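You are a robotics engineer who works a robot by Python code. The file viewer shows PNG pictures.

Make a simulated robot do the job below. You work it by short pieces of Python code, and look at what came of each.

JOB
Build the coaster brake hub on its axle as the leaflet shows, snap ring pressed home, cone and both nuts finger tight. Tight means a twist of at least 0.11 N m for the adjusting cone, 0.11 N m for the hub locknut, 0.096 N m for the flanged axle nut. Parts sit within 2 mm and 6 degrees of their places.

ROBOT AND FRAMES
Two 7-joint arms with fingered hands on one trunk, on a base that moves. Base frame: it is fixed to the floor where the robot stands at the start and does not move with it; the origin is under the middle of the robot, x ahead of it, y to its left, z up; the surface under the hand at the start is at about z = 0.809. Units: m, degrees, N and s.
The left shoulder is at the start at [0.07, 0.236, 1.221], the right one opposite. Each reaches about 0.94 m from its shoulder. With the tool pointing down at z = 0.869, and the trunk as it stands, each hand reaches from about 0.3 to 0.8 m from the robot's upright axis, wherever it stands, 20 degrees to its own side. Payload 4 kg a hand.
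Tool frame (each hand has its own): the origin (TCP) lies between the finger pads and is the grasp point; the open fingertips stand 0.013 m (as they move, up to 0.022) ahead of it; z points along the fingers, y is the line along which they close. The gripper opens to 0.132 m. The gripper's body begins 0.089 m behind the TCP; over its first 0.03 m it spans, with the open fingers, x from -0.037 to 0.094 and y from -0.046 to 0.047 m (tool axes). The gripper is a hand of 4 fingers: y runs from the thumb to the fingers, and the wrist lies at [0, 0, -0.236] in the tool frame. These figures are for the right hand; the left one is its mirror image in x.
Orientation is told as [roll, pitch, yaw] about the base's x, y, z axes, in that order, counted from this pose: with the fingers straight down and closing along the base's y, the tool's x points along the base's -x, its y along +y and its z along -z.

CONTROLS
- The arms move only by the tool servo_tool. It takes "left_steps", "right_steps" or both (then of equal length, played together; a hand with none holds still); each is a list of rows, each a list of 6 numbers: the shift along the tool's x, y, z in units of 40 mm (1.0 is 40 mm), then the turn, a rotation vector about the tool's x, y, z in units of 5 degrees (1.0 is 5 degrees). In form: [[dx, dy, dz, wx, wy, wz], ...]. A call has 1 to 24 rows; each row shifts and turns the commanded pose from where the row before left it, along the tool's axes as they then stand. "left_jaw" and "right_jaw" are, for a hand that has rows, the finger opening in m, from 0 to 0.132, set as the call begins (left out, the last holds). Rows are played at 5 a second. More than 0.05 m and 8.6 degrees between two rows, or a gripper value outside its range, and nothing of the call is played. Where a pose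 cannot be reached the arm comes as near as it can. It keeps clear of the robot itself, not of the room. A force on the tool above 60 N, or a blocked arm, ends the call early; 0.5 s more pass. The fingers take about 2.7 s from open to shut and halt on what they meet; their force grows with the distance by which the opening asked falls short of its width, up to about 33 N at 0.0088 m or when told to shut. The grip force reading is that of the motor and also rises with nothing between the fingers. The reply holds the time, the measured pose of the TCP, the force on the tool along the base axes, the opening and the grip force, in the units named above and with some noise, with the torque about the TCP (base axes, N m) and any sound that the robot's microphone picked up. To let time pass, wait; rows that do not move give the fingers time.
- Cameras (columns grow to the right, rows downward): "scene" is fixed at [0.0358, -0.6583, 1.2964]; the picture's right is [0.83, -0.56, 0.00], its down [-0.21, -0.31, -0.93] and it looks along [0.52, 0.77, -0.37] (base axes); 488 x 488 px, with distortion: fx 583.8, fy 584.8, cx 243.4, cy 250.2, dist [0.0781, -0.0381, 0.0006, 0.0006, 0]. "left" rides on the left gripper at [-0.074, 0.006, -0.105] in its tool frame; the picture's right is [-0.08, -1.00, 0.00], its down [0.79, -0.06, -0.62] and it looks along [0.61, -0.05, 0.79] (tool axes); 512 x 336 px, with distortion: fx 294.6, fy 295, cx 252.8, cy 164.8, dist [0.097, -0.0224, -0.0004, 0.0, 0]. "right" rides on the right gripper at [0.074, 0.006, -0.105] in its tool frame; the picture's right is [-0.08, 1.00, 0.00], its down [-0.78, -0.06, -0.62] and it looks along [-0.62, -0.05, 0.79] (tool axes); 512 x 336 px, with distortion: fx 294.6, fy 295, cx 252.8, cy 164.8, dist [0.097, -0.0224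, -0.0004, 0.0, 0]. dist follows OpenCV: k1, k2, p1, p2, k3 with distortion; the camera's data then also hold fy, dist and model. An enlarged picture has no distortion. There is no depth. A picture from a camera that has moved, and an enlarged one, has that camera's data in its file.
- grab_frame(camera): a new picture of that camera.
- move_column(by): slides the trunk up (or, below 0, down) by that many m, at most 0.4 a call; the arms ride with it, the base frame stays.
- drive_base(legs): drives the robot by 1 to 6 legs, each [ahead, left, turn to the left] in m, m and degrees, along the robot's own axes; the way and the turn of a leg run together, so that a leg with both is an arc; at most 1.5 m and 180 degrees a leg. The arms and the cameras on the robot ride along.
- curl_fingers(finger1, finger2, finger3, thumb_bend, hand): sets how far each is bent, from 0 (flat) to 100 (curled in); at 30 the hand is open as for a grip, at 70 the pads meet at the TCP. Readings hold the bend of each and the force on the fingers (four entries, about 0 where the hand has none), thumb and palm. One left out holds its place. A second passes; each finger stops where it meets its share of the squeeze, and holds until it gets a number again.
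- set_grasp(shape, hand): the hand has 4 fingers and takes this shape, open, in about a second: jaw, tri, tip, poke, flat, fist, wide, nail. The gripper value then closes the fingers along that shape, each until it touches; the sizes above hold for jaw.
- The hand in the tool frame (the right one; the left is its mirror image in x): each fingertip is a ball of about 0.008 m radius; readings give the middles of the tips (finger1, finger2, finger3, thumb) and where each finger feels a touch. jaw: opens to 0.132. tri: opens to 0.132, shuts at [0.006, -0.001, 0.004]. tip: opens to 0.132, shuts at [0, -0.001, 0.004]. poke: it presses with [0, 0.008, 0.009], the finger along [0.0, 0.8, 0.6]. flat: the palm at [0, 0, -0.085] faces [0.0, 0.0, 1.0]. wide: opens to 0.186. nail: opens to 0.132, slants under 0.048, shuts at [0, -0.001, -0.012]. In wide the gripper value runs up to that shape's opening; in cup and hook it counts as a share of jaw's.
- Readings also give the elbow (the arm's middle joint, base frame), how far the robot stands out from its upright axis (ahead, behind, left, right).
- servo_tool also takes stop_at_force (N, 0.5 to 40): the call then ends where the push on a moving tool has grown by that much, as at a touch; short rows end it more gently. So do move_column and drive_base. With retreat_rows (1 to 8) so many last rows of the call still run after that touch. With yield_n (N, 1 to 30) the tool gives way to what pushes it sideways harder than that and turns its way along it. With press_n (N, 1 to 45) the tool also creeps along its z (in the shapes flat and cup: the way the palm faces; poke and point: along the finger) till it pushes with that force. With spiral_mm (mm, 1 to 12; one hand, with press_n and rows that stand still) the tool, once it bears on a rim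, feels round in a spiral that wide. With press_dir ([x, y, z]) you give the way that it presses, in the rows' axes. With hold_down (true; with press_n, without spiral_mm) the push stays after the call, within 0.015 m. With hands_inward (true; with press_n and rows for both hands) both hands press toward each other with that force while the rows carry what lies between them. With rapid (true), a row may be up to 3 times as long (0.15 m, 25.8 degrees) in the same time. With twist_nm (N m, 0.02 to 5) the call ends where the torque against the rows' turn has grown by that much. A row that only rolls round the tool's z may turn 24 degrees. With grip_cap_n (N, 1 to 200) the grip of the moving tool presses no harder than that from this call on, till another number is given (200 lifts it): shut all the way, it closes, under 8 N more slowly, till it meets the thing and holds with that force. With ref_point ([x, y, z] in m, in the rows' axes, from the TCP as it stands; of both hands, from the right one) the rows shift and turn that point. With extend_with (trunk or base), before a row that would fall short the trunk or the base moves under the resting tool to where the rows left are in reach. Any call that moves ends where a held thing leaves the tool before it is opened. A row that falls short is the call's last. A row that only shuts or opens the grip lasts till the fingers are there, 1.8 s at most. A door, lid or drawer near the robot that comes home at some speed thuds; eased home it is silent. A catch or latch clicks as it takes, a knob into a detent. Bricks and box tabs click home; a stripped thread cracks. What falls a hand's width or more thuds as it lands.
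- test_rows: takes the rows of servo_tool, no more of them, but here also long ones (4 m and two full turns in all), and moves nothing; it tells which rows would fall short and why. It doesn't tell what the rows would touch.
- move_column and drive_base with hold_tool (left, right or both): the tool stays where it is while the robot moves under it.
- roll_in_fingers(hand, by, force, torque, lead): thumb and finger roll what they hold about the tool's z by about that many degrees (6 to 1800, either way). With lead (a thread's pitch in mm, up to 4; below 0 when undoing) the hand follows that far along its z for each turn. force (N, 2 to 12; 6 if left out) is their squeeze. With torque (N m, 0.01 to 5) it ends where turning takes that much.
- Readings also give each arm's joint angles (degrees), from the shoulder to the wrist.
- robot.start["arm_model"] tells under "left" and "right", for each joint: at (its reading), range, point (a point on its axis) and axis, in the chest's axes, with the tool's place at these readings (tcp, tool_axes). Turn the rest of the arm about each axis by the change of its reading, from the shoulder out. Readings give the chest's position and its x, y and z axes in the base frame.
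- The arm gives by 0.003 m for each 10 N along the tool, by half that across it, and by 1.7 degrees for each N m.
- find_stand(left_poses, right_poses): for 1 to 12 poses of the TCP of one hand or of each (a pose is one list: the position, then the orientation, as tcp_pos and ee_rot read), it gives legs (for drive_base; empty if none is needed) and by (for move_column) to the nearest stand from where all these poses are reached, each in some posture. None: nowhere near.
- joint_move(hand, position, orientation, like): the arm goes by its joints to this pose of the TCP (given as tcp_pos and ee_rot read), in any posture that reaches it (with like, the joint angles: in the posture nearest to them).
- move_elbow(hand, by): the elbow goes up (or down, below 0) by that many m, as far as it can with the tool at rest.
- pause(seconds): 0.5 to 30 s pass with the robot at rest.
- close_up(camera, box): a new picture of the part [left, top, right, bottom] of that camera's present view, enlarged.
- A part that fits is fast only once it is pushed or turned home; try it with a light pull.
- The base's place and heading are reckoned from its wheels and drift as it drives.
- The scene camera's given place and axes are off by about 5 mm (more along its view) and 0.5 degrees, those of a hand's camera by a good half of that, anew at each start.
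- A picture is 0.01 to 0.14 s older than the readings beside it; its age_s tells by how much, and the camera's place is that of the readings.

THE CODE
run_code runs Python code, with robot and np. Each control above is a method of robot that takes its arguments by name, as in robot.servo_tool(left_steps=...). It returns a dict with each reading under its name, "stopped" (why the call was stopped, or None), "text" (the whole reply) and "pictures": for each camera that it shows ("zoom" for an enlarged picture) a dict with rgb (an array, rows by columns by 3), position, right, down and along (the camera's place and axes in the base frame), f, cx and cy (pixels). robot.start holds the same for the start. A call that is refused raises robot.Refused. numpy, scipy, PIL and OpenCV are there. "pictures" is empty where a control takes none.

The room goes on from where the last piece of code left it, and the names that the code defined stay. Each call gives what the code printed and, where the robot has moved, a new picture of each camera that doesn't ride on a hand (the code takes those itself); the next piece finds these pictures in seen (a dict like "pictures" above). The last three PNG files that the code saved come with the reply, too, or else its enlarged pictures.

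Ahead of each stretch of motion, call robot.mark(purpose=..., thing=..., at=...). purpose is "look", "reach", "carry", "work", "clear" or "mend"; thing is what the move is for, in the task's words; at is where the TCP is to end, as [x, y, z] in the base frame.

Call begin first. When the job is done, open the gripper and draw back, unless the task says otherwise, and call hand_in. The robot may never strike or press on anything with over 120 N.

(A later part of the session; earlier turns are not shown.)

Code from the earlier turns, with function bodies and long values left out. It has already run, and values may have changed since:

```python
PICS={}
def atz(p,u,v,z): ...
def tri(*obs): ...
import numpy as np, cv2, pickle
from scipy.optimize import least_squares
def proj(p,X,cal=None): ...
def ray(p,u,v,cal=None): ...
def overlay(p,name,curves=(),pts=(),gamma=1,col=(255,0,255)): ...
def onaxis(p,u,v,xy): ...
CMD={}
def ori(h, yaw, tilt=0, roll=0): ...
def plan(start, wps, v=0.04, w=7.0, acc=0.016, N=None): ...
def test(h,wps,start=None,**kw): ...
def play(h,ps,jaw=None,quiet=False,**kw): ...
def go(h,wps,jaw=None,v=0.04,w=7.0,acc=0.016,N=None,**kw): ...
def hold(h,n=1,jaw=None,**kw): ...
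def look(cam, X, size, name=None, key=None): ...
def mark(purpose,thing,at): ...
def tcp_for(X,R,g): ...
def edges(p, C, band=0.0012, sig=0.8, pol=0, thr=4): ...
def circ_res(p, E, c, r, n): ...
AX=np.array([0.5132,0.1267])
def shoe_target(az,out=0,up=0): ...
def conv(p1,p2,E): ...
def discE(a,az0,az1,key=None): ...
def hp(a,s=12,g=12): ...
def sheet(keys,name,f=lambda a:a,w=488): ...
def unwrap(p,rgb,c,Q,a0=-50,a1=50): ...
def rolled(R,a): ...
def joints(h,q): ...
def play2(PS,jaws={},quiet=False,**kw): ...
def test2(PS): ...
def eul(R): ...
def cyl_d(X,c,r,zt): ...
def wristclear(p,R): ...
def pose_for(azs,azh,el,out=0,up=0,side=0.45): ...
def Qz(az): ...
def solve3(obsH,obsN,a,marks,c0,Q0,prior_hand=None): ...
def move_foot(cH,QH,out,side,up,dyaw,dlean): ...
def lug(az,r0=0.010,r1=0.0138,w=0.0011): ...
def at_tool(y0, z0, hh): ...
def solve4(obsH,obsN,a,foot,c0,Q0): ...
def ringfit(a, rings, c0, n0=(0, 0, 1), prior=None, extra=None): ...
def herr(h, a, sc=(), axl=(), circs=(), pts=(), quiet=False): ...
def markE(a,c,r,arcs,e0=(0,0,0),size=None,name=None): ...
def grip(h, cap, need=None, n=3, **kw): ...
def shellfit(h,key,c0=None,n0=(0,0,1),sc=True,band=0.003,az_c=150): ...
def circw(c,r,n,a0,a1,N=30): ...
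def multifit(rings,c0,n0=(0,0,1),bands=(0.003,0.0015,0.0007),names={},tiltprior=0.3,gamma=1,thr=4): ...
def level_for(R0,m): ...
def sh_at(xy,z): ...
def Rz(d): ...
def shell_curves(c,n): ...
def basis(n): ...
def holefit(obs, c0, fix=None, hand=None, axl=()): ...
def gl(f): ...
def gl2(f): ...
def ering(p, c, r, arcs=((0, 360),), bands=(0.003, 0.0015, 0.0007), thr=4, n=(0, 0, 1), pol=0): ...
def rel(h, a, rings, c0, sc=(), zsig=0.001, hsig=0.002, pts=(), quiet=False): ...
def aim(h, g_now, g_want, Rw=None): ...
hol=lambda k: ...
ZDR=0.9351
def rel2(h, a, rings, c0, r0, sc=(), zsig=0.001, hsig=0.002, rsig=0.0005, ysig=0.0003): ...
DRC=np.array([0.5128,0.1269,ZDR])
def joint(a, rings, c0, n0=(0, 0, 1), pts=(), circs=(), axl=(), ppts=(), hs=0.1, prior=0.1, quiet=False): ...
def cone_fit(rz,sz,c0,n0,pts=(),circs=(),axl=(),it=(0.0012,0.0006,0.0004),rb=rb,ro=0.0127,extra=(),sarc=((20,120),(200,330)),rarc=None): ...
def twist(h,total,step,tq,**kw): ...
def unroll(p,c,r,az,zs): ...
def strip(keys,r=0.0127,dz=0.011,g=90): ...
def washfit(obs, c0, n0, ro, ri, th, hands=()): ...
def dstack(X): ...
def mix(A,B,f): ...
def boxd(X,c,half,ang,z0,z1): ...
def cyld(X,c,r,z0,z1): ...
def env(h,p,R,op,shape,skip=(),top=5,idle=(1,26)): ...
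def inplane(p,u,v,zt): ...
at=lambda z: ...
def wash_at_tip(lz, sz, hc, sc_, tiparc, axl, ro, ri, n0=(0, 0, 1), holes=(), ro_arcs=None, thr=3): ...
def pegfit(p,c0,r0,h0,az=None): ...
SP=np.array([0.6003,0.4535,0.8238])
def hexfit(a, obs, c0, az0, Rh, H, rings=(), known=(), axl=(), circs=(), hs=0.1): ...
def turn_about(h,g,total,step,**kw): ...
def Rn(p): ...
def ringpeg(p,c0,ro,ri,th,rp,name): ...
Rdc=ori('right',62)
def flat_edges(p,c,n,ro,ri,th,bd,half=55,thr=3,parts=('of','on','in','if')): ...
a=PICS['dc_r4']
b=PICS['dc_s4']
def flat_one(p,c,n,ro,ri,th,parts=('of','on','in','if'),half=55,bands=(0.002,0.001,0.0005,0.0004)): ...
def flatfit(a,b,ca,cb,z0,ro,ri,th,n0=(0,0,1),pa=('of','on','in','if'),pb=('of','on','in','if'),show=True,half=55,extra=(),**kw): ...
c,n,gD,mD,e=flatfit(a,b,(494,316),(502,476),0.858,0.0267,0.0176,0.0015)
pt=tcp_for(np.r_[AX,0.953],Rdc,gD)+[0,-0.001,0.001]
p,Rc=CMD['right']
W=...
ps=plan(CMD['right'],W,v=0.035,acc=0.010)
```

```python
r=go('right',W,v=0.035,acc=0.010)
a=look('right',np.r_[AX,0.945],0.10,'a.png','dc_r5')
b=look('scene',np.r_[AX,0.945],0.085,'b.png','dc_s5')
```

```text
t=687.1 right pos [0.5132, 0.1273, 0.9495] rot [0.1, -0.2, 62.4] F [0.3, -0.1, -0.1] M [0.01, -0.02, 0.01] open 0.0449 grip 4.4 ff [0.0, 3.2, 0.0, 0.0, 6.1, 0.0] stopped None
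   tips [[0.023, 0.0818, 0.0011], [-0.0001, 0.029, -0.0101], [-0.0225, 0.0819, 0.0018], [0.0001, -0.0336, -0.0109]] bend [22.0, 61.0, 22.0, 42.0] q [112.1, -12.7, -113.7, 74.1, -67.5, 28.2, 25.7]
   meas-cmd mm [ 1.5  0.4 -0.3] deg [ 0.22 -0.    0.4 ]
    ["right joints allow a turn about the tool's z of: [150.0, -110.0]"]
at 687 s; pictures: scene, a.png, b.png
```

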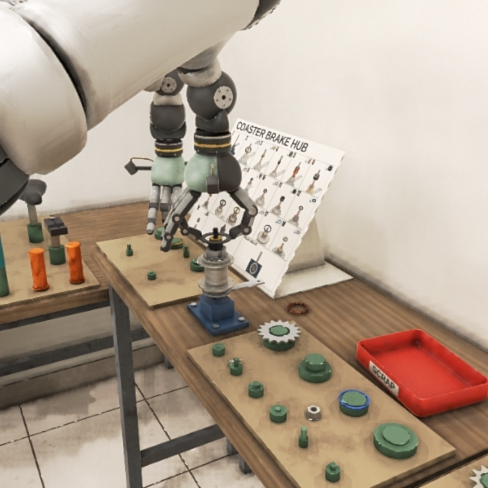

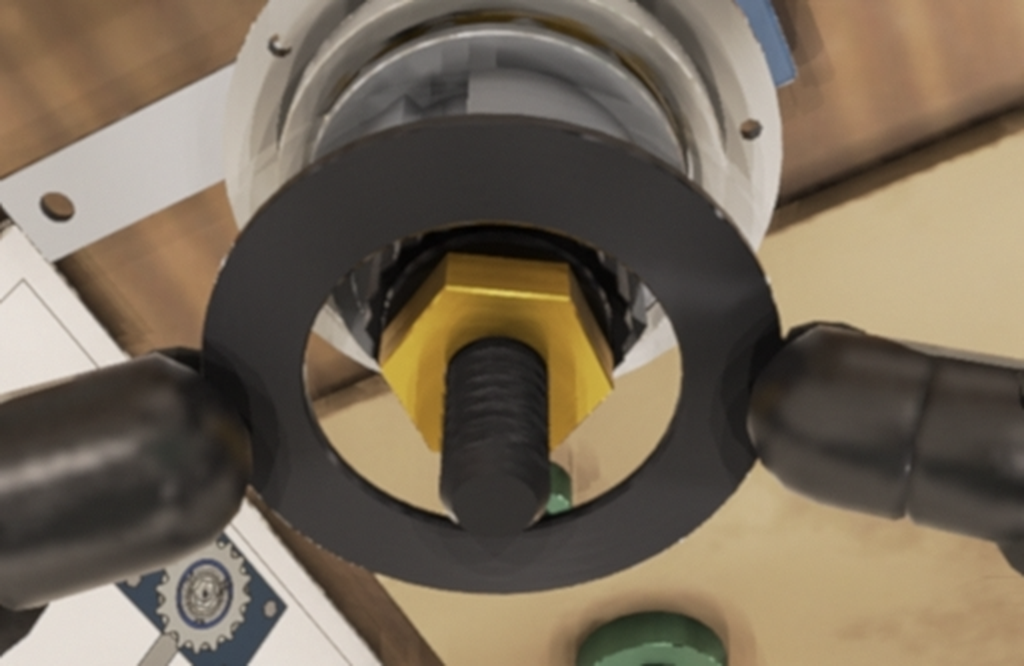

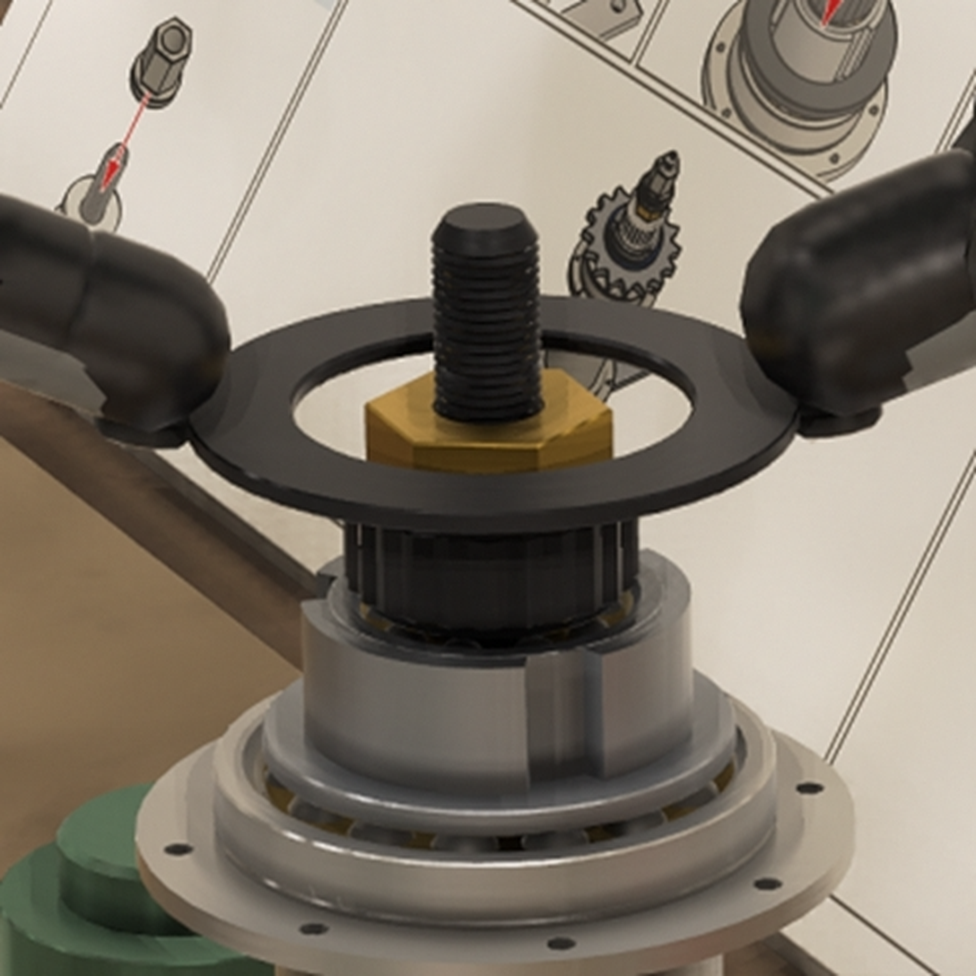

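```python
p_=PICS['dr_s0']
ZLN=0.9526
cs=np.array([atz(p_,*u,ZLN) for u in ((402,370),(546,373),(628,335),(348,328))]); az=np.degrees(np.arctan2(*(cs[:,:2]-AX)[:,::-1].T)); print(az,np.linalg.norm(cs[:,:2]-AX,axis=1))
AZL=262.0
def lnc(k,b=0): t=np.radians(AZL+60*k); return np.r_[AX+0.0109*np.array([np.cos(t),np.sin(t)]),ZLN-0.0057*b]
# driver: drum silhouette and near top edge in the scene
def drumfit(p,sil,toppx,z=ZDR):
    def f(x):
        c=AX+x[:2]/1000; R_=0.0172+x[2]/1000; r=[]
        for (u,v),sg in sil:
            o,d=ray(p,u,v); m=np.array([d[1],-d[0]])/np.linalg.norm(d[:2]); r.append([((o[:2]-c)@m-sg*R_)*1000])
        r.append(circ_res(p,np.array(toppx,float),np.r_[c,z],R_,(0,0,1))*1000*0.5); return np.concatenate(r)
    s=least_squares(f,np.zeros(3)); print('drum',s.x.round(2),np.abs(s.fun).max().round(2)); return AX+s.x[:2]/1000
drumfit(p_,[((279,620),-1),((281,680),-1),((718,600),1),((720,670),1)],[(280,570),(310,596),(360,614),(440,626),(500,627),(530,625),(620,612),(670,595),(705,572)])
a=PICS['dc_r5']; b=PICS['dc_s5']; a['dp']=np.zeros(6)
print([(k,proj(a,hol(k)).round()) for k in range(8)]); print([(k,proj(a,lnc(k)).round()) for k in range(6)])
```

```text
[-160.8762  -96.2357  -39.0791  142.2329] [0.0105 0.0103 0.0108 0.0109]
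drum [-0.18 -0.93 -0.1 ] 0.1
[(0, array([397., 347.])), (1, array([566., 371.])), (2, array([714., 287.])), (3, array([765., 126.])), (4, array([663., -32.])), (5, array([456., -68.])), (6, array([294.,  49.])), (7, array([282., 224.]))]
[(0, array([462., 288.])), (1, array([395., 369.])), (2, array([447., 452.])), (3, array([558., 461.])), (4, array([628., 389.])), (5, array([584., 299.]))]
at 687 s; pictures: none, as the robot has not moved
```

```python
AZL=261.5; ZLN=0.9525
DRC2=AX+[-0.0002,-0.0007]; print(DRC)
pts=[(lnc(0),445,286),(lnc(1),381,369),(lnc(4),613,385),(lnc(5),569,296),(lnc(0,1),447,252),(lnc(5,1),568,262),(hol(3),751,129),(hol(6),279,46)]
c,n,gD,mD,e=flatfit(a,b,(492,378),(493,402),0.954,0.0267,0.0176,0.0015,pts=pts,extra=[circw(np.r_[DRC2,ZDR],0.0171,(0,0,1),0,360,60)])
print('to drum',(DRC2-c[:2])*1000,'top over drum',(c[2]-ZDR)*1000)
```

```text
[0.5128 0.1269 0.9351]
top-TIP [  0.9   0.8 -17.6] n [-0.003 -0.012  1.   ] tilt 0.7 hand [-0.9  1.4 -0.8] in tool [ 0.2 -2.1 -3.9] [ 0.008 -0.001 -1.   ] maxres 0.4
to drum [-1.0881 -1.5062] top over drum 17.542292765705845
at 687 s; pictures: o1.png, o2.png
```

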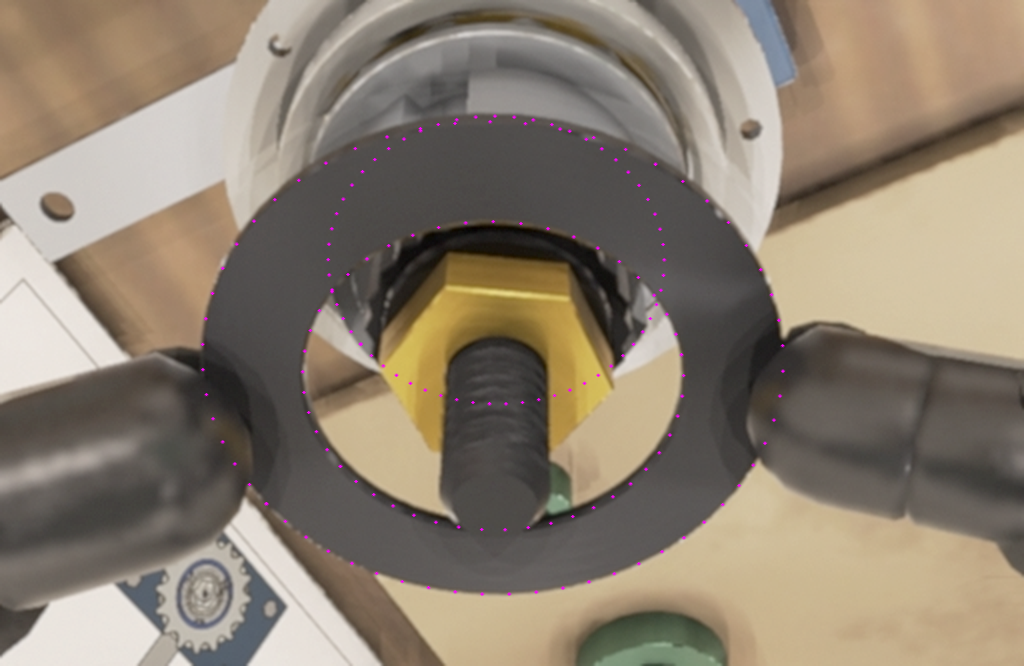

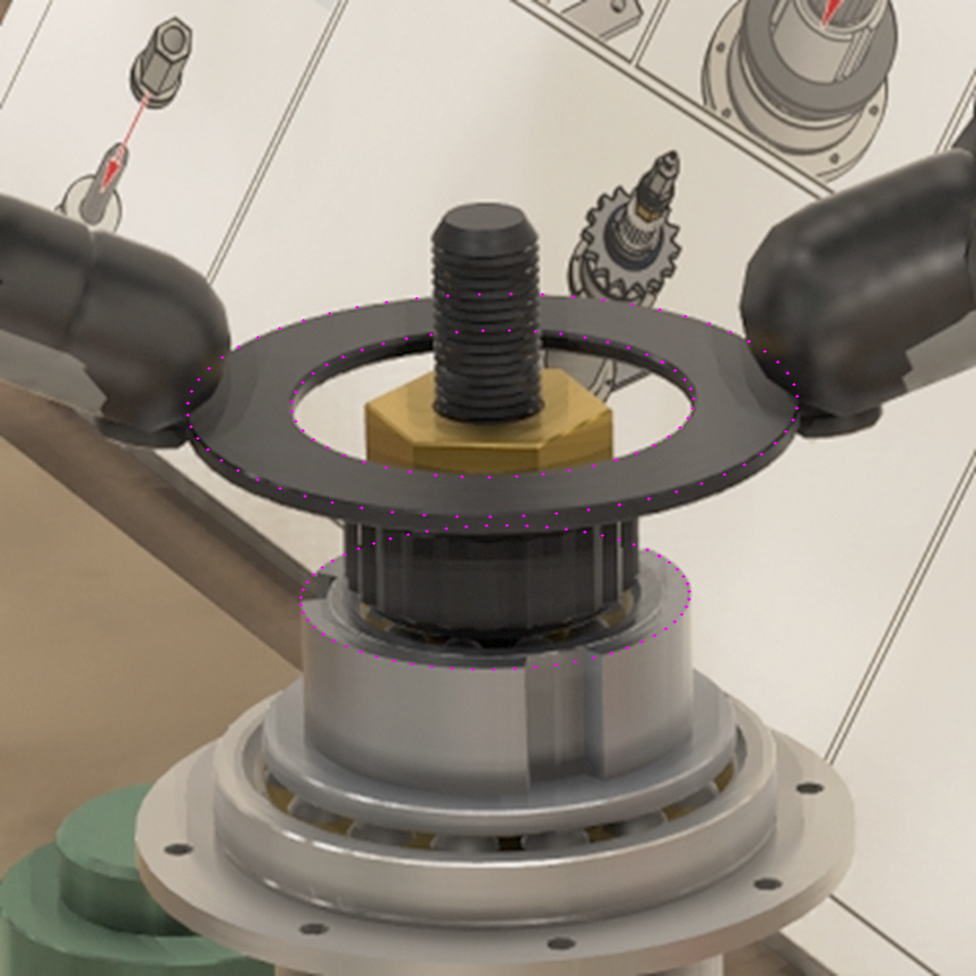

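```python
p,Rc=CMD['right']; d=np.array([-0.001,-0.0014,-0.0145])
r=play('right',[(p+np.r_[d[:2]*min(1,f*2),d[2]*f],Rc) for f in (0.2,0.5,0.75,0.92,1)])
a=look('right',np.r_[AX,0.938],0.08,'a.png','dc_r6')
b=look('scene',np.r_[AX,0.938],0.075,'b.png','dc_s6')
```

```text
t=688.5 right pos [0.5121, 0.1256, 0.9329] rot [0.1, -0.2, 62.4] F [-0.8, 0.3, 0.4] M [0.0, -0.04, 0.01] open 0.045 grip 5.0 ff [0.1, 3.5, 0.0, 0.0, 6.3, 0.0] stopped None
   tips [[0.023, 0.0818, 0.0011], [-0.0001, 0.029, -0.0101], [-0.0225, 0.0819, 0.0018], [-0.0005, -0.0328, -0.012]] bend [22.0, 61.0, 22.0, 42.0] q [110.5, -12.5, -114.3, 74.7, -66.7, 26.6, 26.2]
   meas-cmd mm [ 1.4  0.1 -2.4] deg [ 0.22 -0.    0.4 ]
    ["right joints allow a turn about the tool's z of: [150.0, -120.0]"]
at 689 s; pictures: scene, a.png, b.png
```

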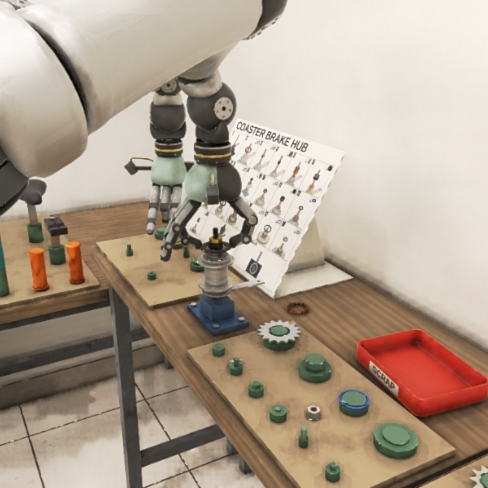

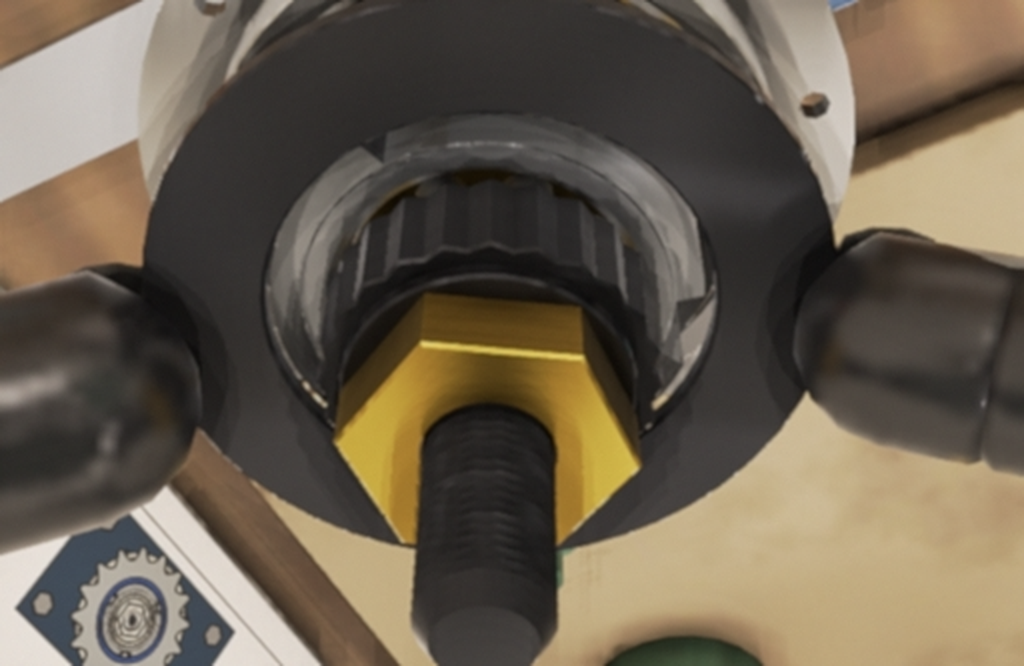

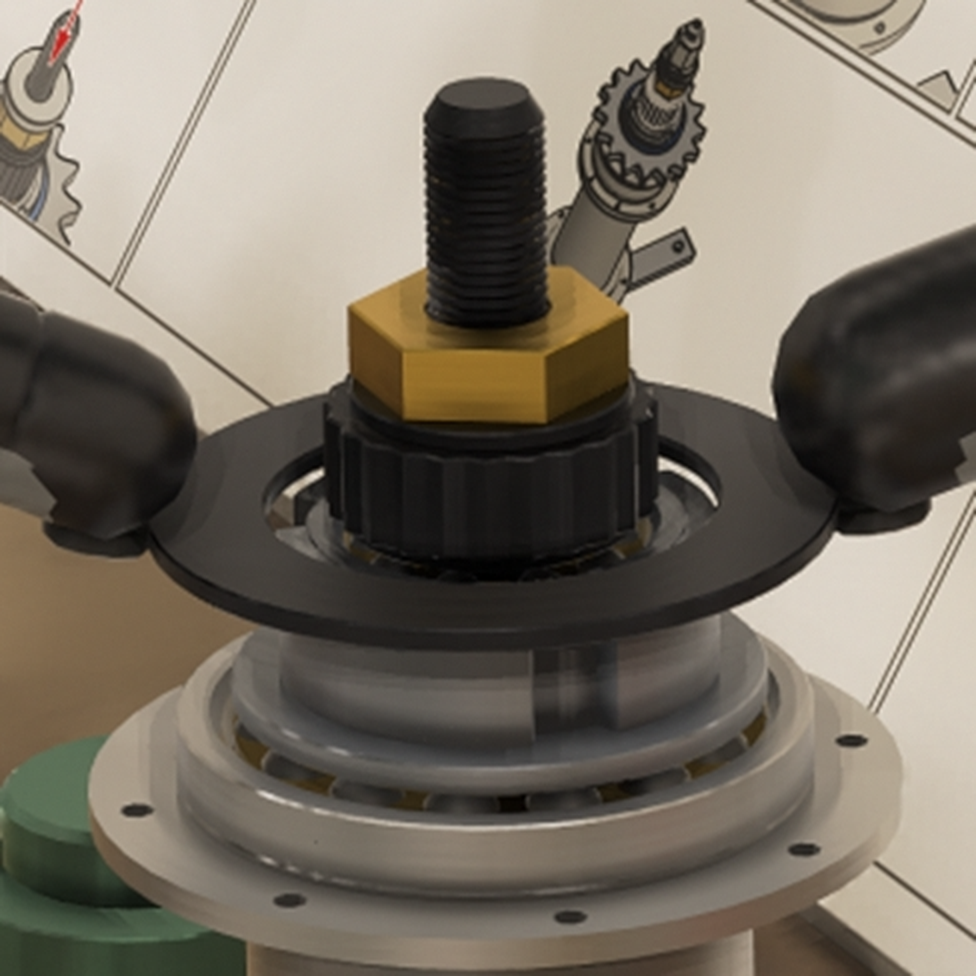

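```python
a=PICS['dc_r6']; b=PICS['dc_s6']
pts=[(lnc(0),420,341),(lnc(1),335,441),(lnc(4),640,466),(lnc(5),583,356),(lnc(0,1),425,294),(lnc(5,1),581,307),(hol(3),814,103)]
c,n,gD,mD,e=flatfit(a,b,(490,297),(491,500),0.9375,0.0267,0.0176,0.0015,pts=pts,pa=('of','on','in'),pb=('on','in','of'),extra=[circw(np.r_[DRC2,ZDR],0.0171,(0,0,1),0,360,60)])
print('to drum',(DRC2-c[:2])*1000,'top over drum',(c[2]-ZDR)*1000)
print([ (atz(a,*u,ZDR)[:2]-DRC2).round(4)*1000 for u in ((707,296),(700,245),(273,290),(290,365),(690,370))])
```

```text
top-TIP [ -0.8  -1.1 -32.7] n [-0.015 -0.004  1.   ] tilt 0.9 hand [-1.5  0.9  0.5] in tool [-0.1 -2.  -4.1] [ 0.007  0.013 -1.   ] maxres 0.21
to drum [0.5705 0.3646] top over drum 2.356335073574134
[array([-15. ,   8.9]), array([-16.8,   4.2]), array([13.8, -9.8]), array([17.2, -3. ]), array([-10.3,  14.9])]
at 689 s; pictures: o1.png, o2.png
```

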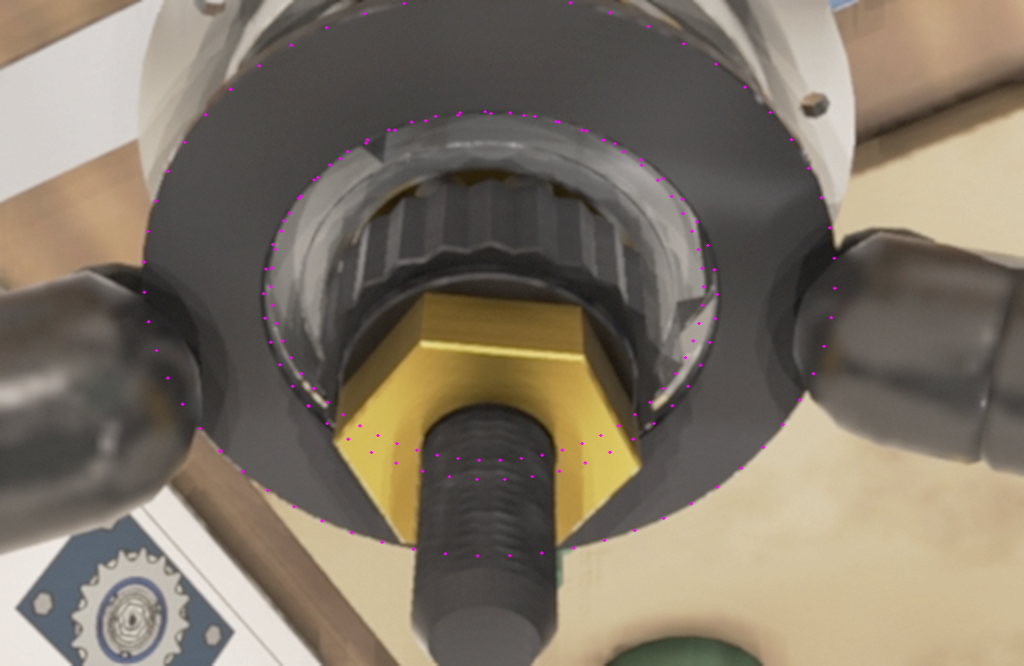

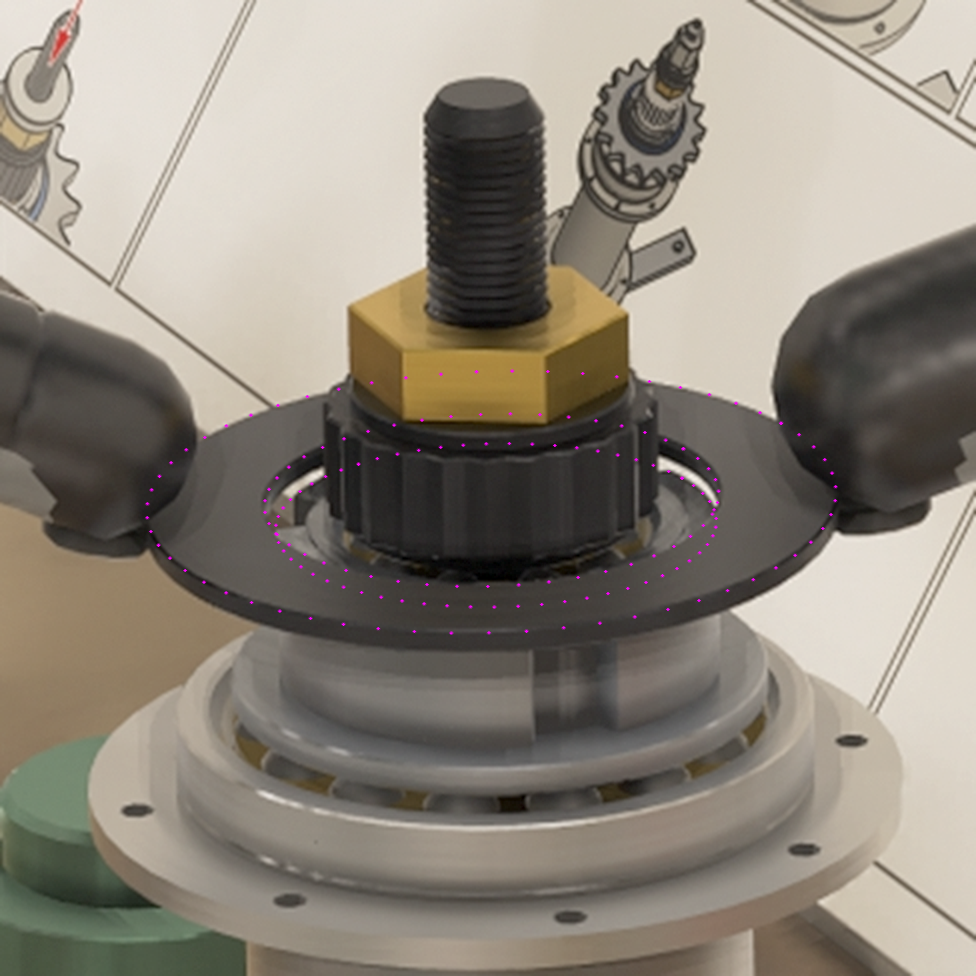

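```python
p,Rc=CMD['right']; d=np.array([0.0005,0.0004,0])
r=play('right',[(p+d+[0,0,-z],Rc) for z in (0.0002,0.0008,0.0016,0.0026,0.0038,0.005)],stop_at_force=1.8)
a=look('right',np.r_[AX,0.936],0.08,'a.png','dc_r7')
b=look('scene',np.r_[AX,0.936],0.075,'b.png','dc_s7')
```

```text
t=690.2 right pos [0.5132, 0.1265, 0.929] rot [0.1, -0.1, 62.4] F [-0.7, 0.0, -0.4] M [0.03, -0.03, -0.01] open 0.045 grip 5.6 ff [0.1, 3.6, 0.0, 0.0, 7.1, 0.0] stopped None
   tips [[0.023, 0.0818, 0.0011], [-0.0001, 0.029, -0.0101], [-0.0225, 0.0819, 0.0018], [-0.0005, -0.0328, -0.012]] bend [22.0, 61.0, 22.0, 42.0] q [110.0, -12.9, -114.7, 74.0, -66.5, 26.4, 26.0]
   meas-cmd mm [ 2.   0.6 -1.3] deg [0.14 0.04 0.4 ]
    ["right joints allow a turn about the tool's z of: [150.0, -110.0]"]
at 690 s; pictures: scene, a.png, b.png
```

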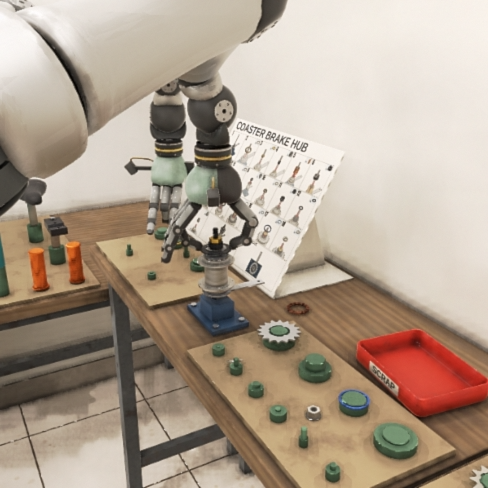

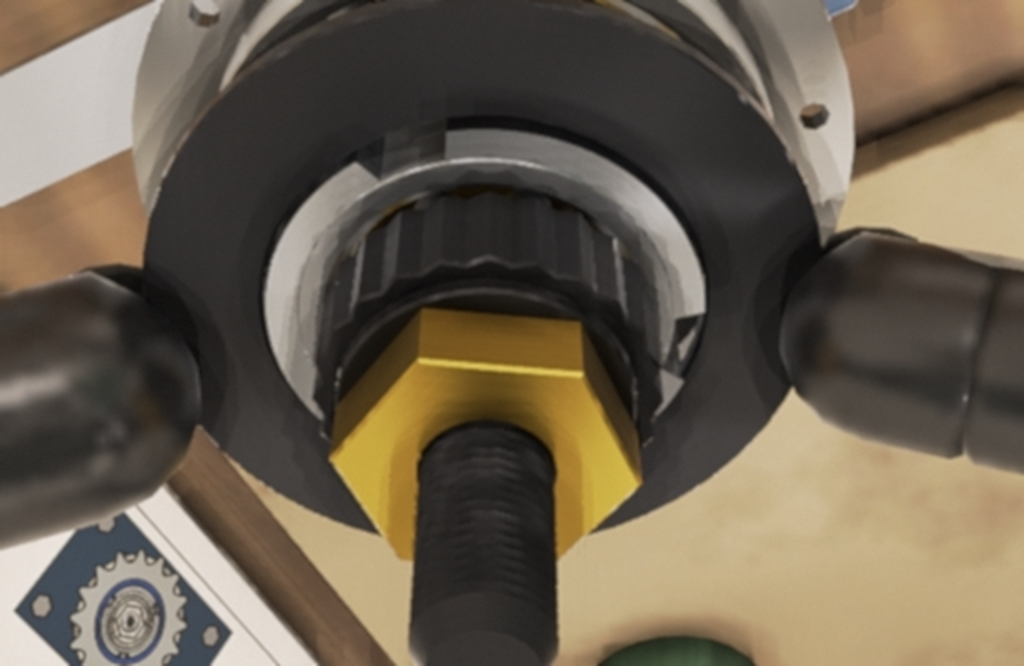

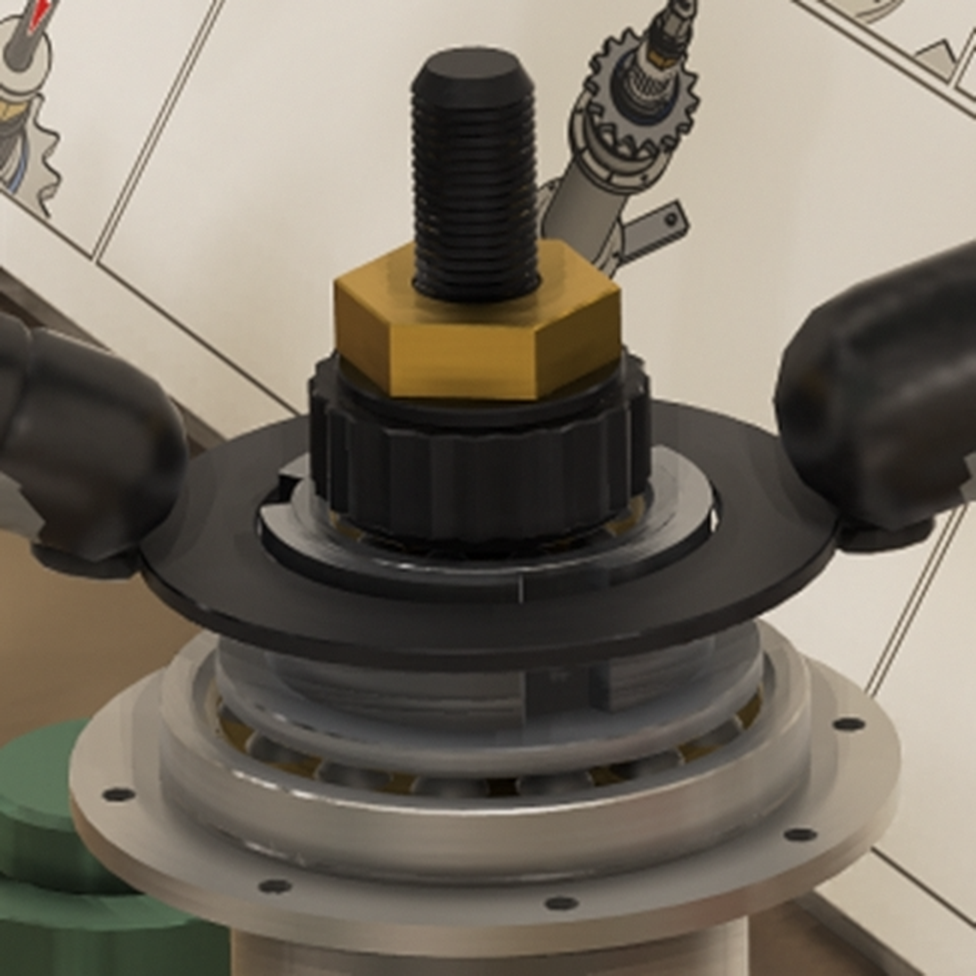

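```python
p,Rc=CMD['right']
r=play('right',[(p+[0,0,-z],Rc) for z in (0.0015,0.0035,0.0055,0.0068,0.0078)],stop_at_force=2.5)
b=look('scene',np.r_[AX,0.932],0.085,'b.png','dc_s8')
```

```text
t=691.7 right pos [0.5118, 0.1271, 0.9212] rot [0.1, -0.2, 62.4] F [0.3, 0.3, -0.3] M [-0.02, 0.02, -0.03] open 0.045 grip 5.4 ff [0.0, 3.6, 0.1, 0.0, 7.1, 0.1] stopped None
   tips [[0.023, 0.0818, 0.0011], [-0.0001, 0.029, -0.0101], [-0.0225, 0.0819, 0.0018], [-0.0005, -0.0328, -0.012]] bend [22.0, 61.0, 22.0, 42.0] q [109.2, -12.9, -115.0, 74.2, -66.1, 25.6, 26.2]
   meas-cmd mm [ 0.6  1.2 -1.3] deg [ 0.22 -0.    0.4 ]
    ["right joints allow a turn about the tool's z of: [150.0, -110.0]"]
at 692 s; pictures: scene, b.png
```

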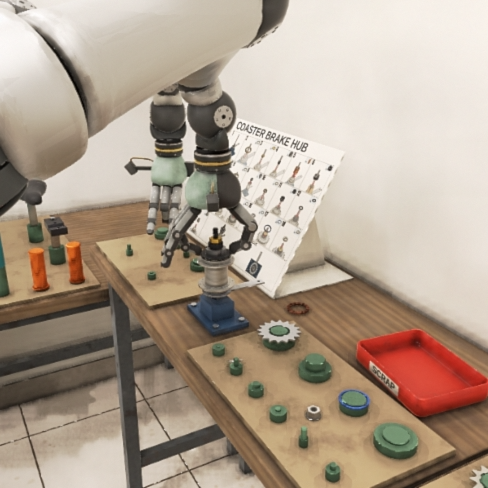

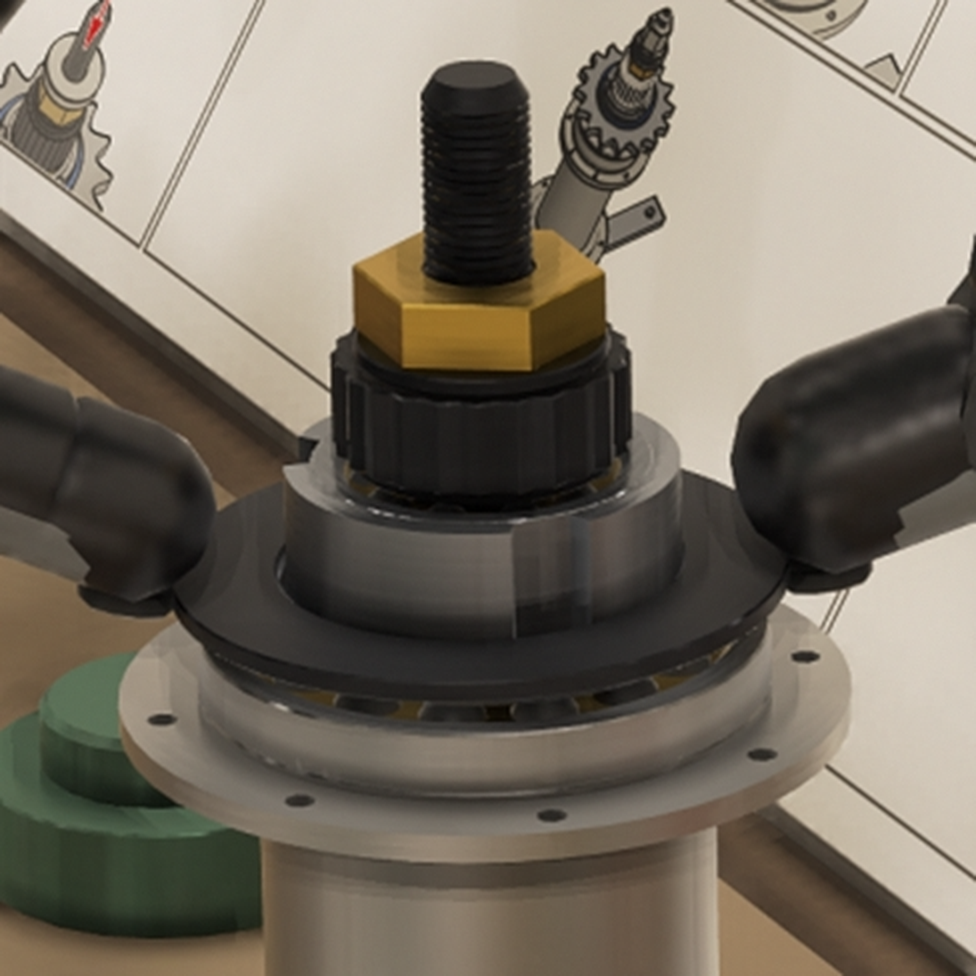

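```python
p_=PICS['sk_s0']
teeth=[(491,276),(617,292),(721,331),(790,385),(821,455),(793,516),(717,576),(601,611),(468,619),(337,599),(230,549),(162,488),(144,425),(180,360),(258,312),(367,282)]
Eb_=edges(p_,circw(np.r_[0.544,-0.014,0.8103],0.026,(0,0,1),170,290),0.003)[0]
def f(x):
    r=[]
    for k,u in enumerate(teeth):
        t=np.radians(x[3]-22.5*k); X=np.r_[x[0]+x[4]*np.cos(t),x[1]+x[4]*np.sin(t),x[2]]; r.append((proj(p_,X)-u)/10)
    r.append(circ_res(p_,np.array([(224,610),(245,665),(300,712),(380,738),(480,748),(580,738),(660,708),(715,660),(733,610)],float),np.r_[x[:2],0.8103],x[5],(0,0,1))*1000)
    return np.concatenate(r)
s=least_squares(f,[0.544,-0.014,0.828,50,0.0355,0.026],x_scale=[1e-3,1e-3,1e-3,1,1e-3,1e-3]); print(s.x.round(4),np.abs(s.fun).max())
SK=s.x[:3].copy(); SKT=s.x[3]
def pol(X,c): d=X[:2]-c[:2]; return round(float(np.linalg.norm(d))*1000,1),round(float(np.degrees(np.arctan2(d[1],d[0])))%360,1)
for nm,us in (('lugL',((333,427),(333,445),(315,426),(315,448))),('lugT',((538,373),(566,380),(541,362),(580,374))),('lugB',((548,508),(578,501),(552,519),(590,511))),('hole',((651,440),(480,527),(480,355)))):
    print(nm,[pol(atz(p_,*u,SK[2]),SK) for u in us])
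print('thick',onaxis(p_,468,640,atz(p_,468,619,SK[2])[:2])[2]-SK[2])
d_=PICS['dc_s8']
print('slot',[pol(atz(d_,*u,ZDR),DRC2) for u in ((512,531),(588,519),(284,464),(299,438))])
h_=PICS['dc_r7']; print([pol(atz(h_,*u,ZDR),DRC2) for u in ((445,130),(355,164),(705,314),(683,380))])
```

```text
[ 0.5439 -0.0123  0.8309 50.6854  0.0348  0.0264] 0.5527327174021215
lugL [(15.3, 136.1), (15.3, 150.0), (17.2, 136.5), (17.2, 151.6)]
lugT [(15.4, 29.6), (15.6, 17.8), (17.7, 31.6), (17.6, 16.4)]
lugB [(15.2, 259.6), (15.6, 272.3), (17.3, 257.5), (17.8, 271.3)]
hole [(17.6, 325.3), (17.7, 232.6), (17.6, 52.8)]
thick -0.002410706105677618
slot [(16.3, 246.5), (16.3, 271.0), (17.4, 147.7), (17.3, 127.3)]
[(17.5, 252.9), (17.9, 276.3), (15.5, 149.3), (15.6, 123.9)]
at 692 s; pictures: none, as the robot has not moved
```

```python
for yaw in (39.5,62,84.5,107):
    print(yaw,env('right',np.r_[SK[:2],0.834],ori('right',yaw),0.076,'tip',skip=('sprocket',),top=3))
mark('clear','dust cap',[0.544,-0.15,0.93])
r=hold('right',2,jaw=0.060)
p,Rc=CMD['right']
W=[(p+[0,0,0.072],Rc,0.015),(np.r_[0.544,-0.15,0.93],Rc)]
r=go('right',W)
b=look('scene',np.r_[AX,0.932],0.085,'b.png','dc_s9')
a=look('left',SP,0.09,'a.png','sp_l1')
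c=look('scene',SP+[0,0,0.02],0.12,'c.png','sp_s2')
```

```text
39.5 [(9.3, 'rboard', 'th'), (10.9, 'rboard', 'f2'), (11.5, 'rboard', 'idle26')]
62 [(2.8, 'bwpeg', 'idle26'), (9.3, 'rboard', 'th'), (10.9, 'rboard', 'f2')]
84.5 [(-1.4, 'sw', 'idle26'), (4.9, 'bwpeg', 'idle26'), (9.3, 'rboard', 'th')]
107 [(5.8, 'sw', 'idle26'), (9.3, 'rboard', 'th'), (10.9, 'rboard', 'f2')]
t=693.4 right pos [0.512, 0.127, 0.9215] rot [0.1, -0.2, 62.4] F [0.0, -0.2, 0.3] M [0.02, -0.05, 0.01] open 0.0604 grip 0.1 ff [0.1, 0.1, 0.1, 0.0, 0.0, 0.0] stopped None
   tips [[0.0239, 0.102, -0.0119], [0.0002, 0.0374, -0.0019], [-0.0231, 0.1023, -0.0121], [0.0006, -0.039, -0.0038]] bend [1.0, 53.0, 1.0, 42.0] q [109.2, -12.9, -115.0, 74.2, -66.1, 25.7, 26.1]
   meas-cmd mm [ 0.8  1.1 -1. ] deg [ 0.22 -0.    0.4 ]
    ["right joints allow a turn about the tool's z of: [150.0, -110.0]"]
t=696.6 right pos [0.5457, -0.1512, 0.9287] rot [0.1, -0.2, 62.4] F [0.7, -0.5, -0.4] M [0.01, 0.0, 0.02] open 0.0601 grip 0.0 ff [0.0, 0.1, 0.0, 0.0, 0.0, 0.0] stopped None
   tips [[0.0225, 0.1008, -0.0098], [0.0002, 0.0374, -0.0019], [-0.0228, 0.1011, -0.0107], [0.0006, -0.039, -0.0038]] bend [2.0, 53.0, 2.0, 42.0] q [114.6, 25.9, -122.6, 99.2, -65.2, 18.3, 8.6]
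   meas-cmd mm [ 1.7 -1.2 -1.3] deg [ 0.22 -0.    0.4 ]
    ["right joints allow a turn about the tool's z of: [170.0, -190.0]"]
at 697 s; pictures: scene, b.png, a.png, c.png
```

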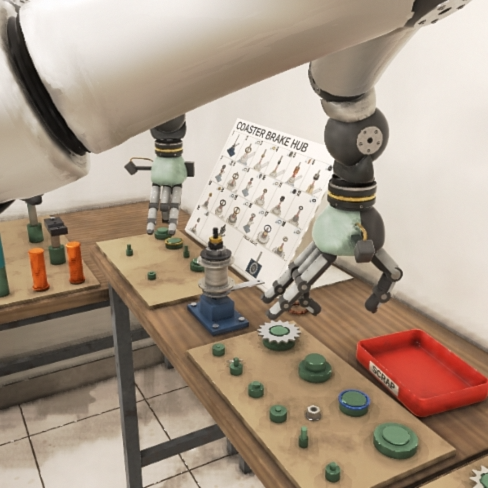

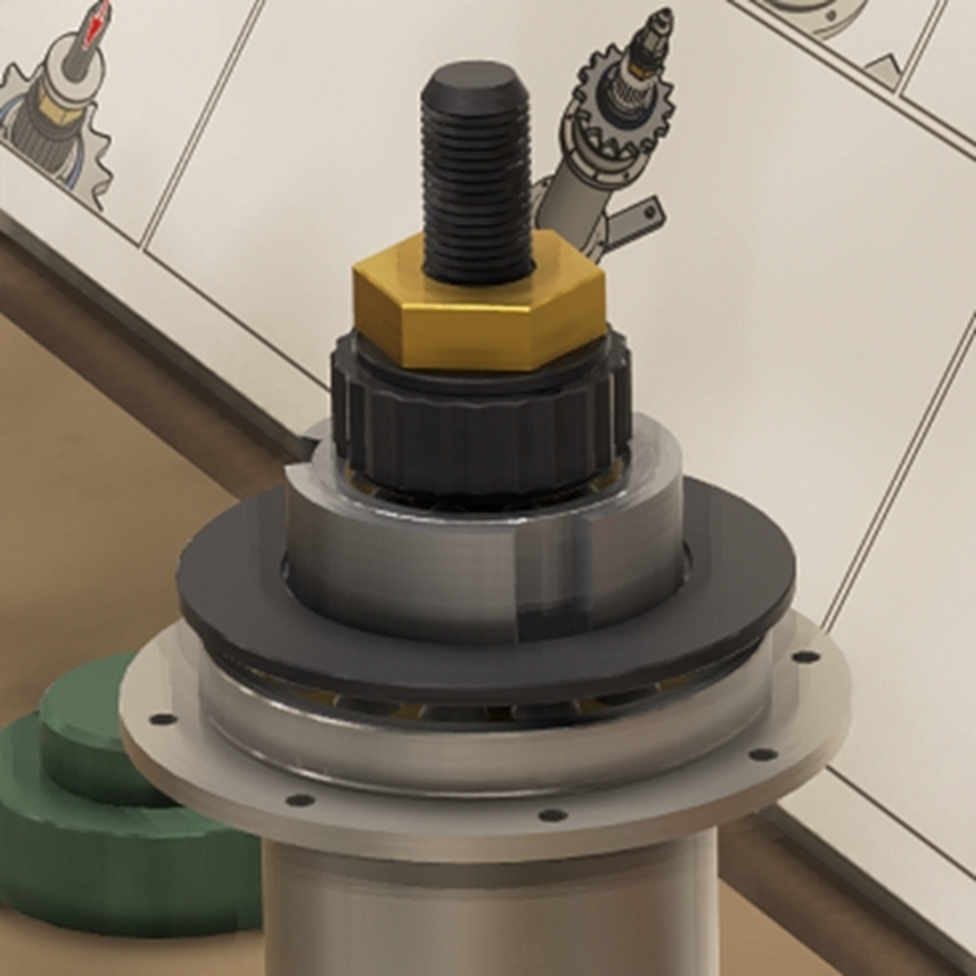

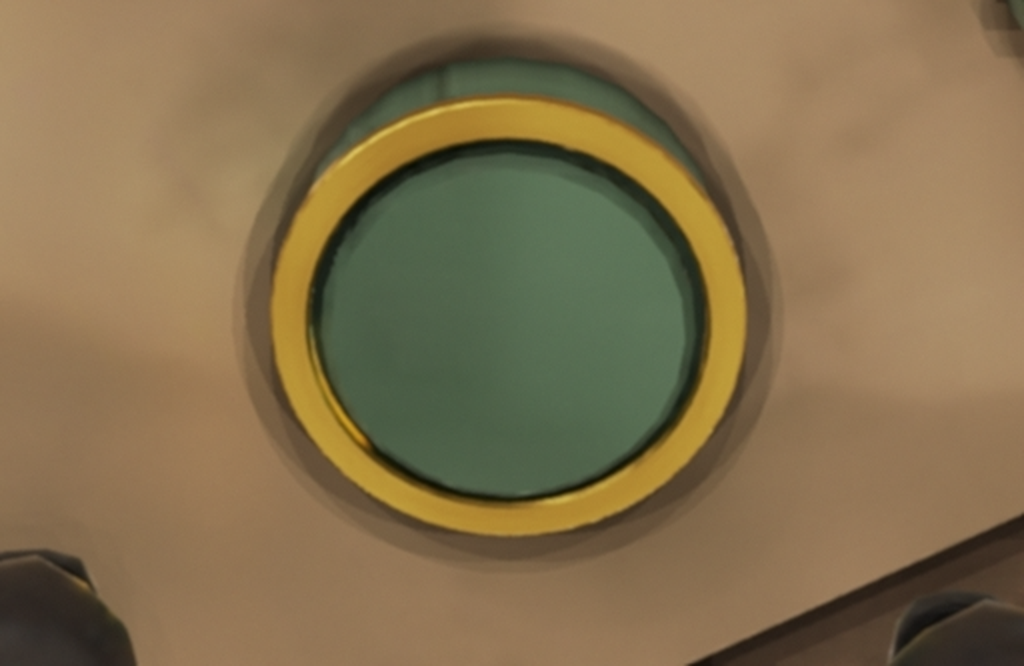

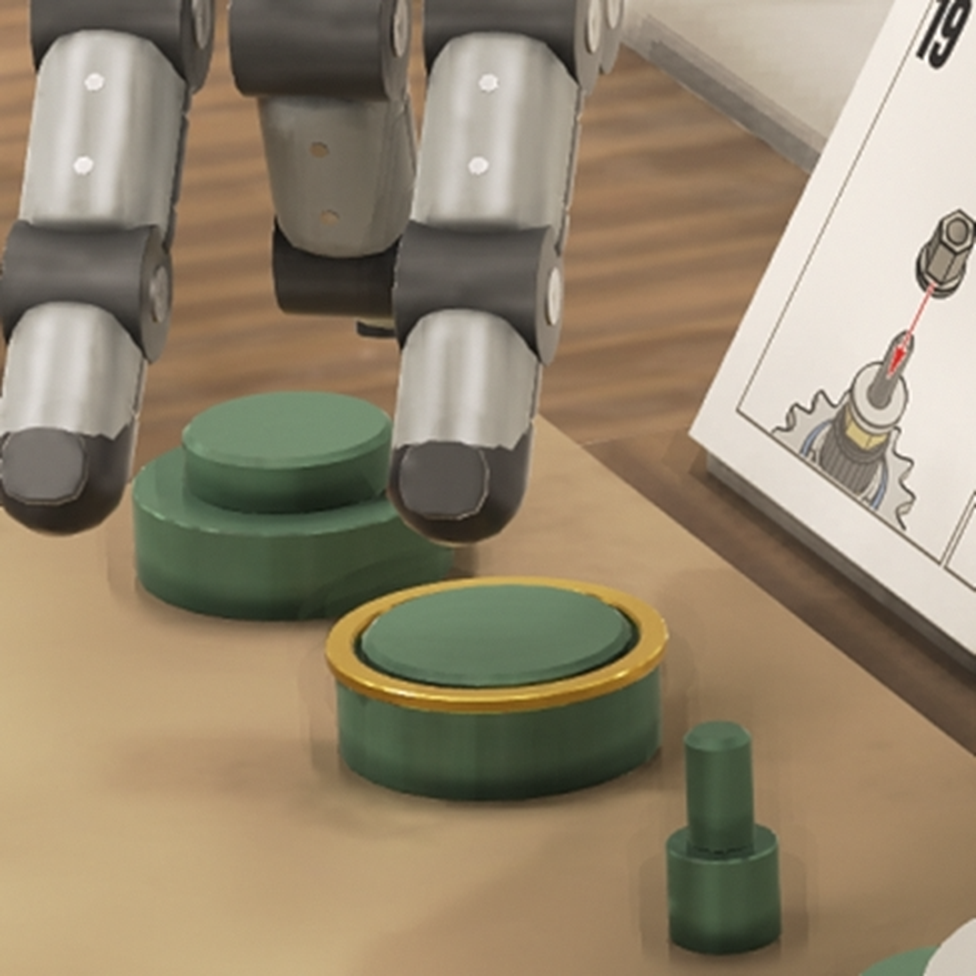

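```python
a=PICS['sp_l1']; b=PICS['sp_s2']; a['dp']=np.zeros(6)
p_=PICS['sp_s0']; XP=ringpeg(p_,atz(p_,511,482,0.8239),0.0206,0.0176,0.0016,0.0193,'o2.png')
Ea,_=ering(a,atz(a,510,320,0.8239),0.0207,arcs=((230,410),),bands=(0.002,0.001,0.0005))
Ea2,_=ering(a,atz(a,510,320,0.8239),0.0176,arcs=((60,220),),bands=(0.0008,0.0005))
Eb,_=ering(b,XP[:3],0.0207,arcs=((-40,20),(110,160)),bands=(0.001,0.0005))
c,e,g,r_=rel2('left',a,[(a,Ea,1,0),(b,Eb,1,0)],XP[:3],0.0207,zsig=0.0003,rsig=0.0005)
overlay(a,'o1.png',[circw(c,r_,(0,0,1),0,360,60),circw(c,0.0176,(0,0,1),0,360,60)])
q,Rt=a['tcp']
for gg in ([-0.0233,0.1003,-0.0103],[0.0227,0.1033,-0.0123],[0,0.0304,-0.003]): print(proj(b,q+e+Rt@np.array(gg)).round())
```

```text
c [0.6009 0.454  0.824 ] OD,ID,t,peg [41.93 34.91  1.69 39.55] [ 0.0069 -0.0112]
part [0.601  0.4543 0.8241] r 20.89 hand err [0.2 1.5 1.2] in tool [ 4.6 -0.2 48.5] chi 13.0
[ 50. 460.]
[446. 471.]
[391. 323.]
at 697 s; pictures: o2.png, o1.png
```

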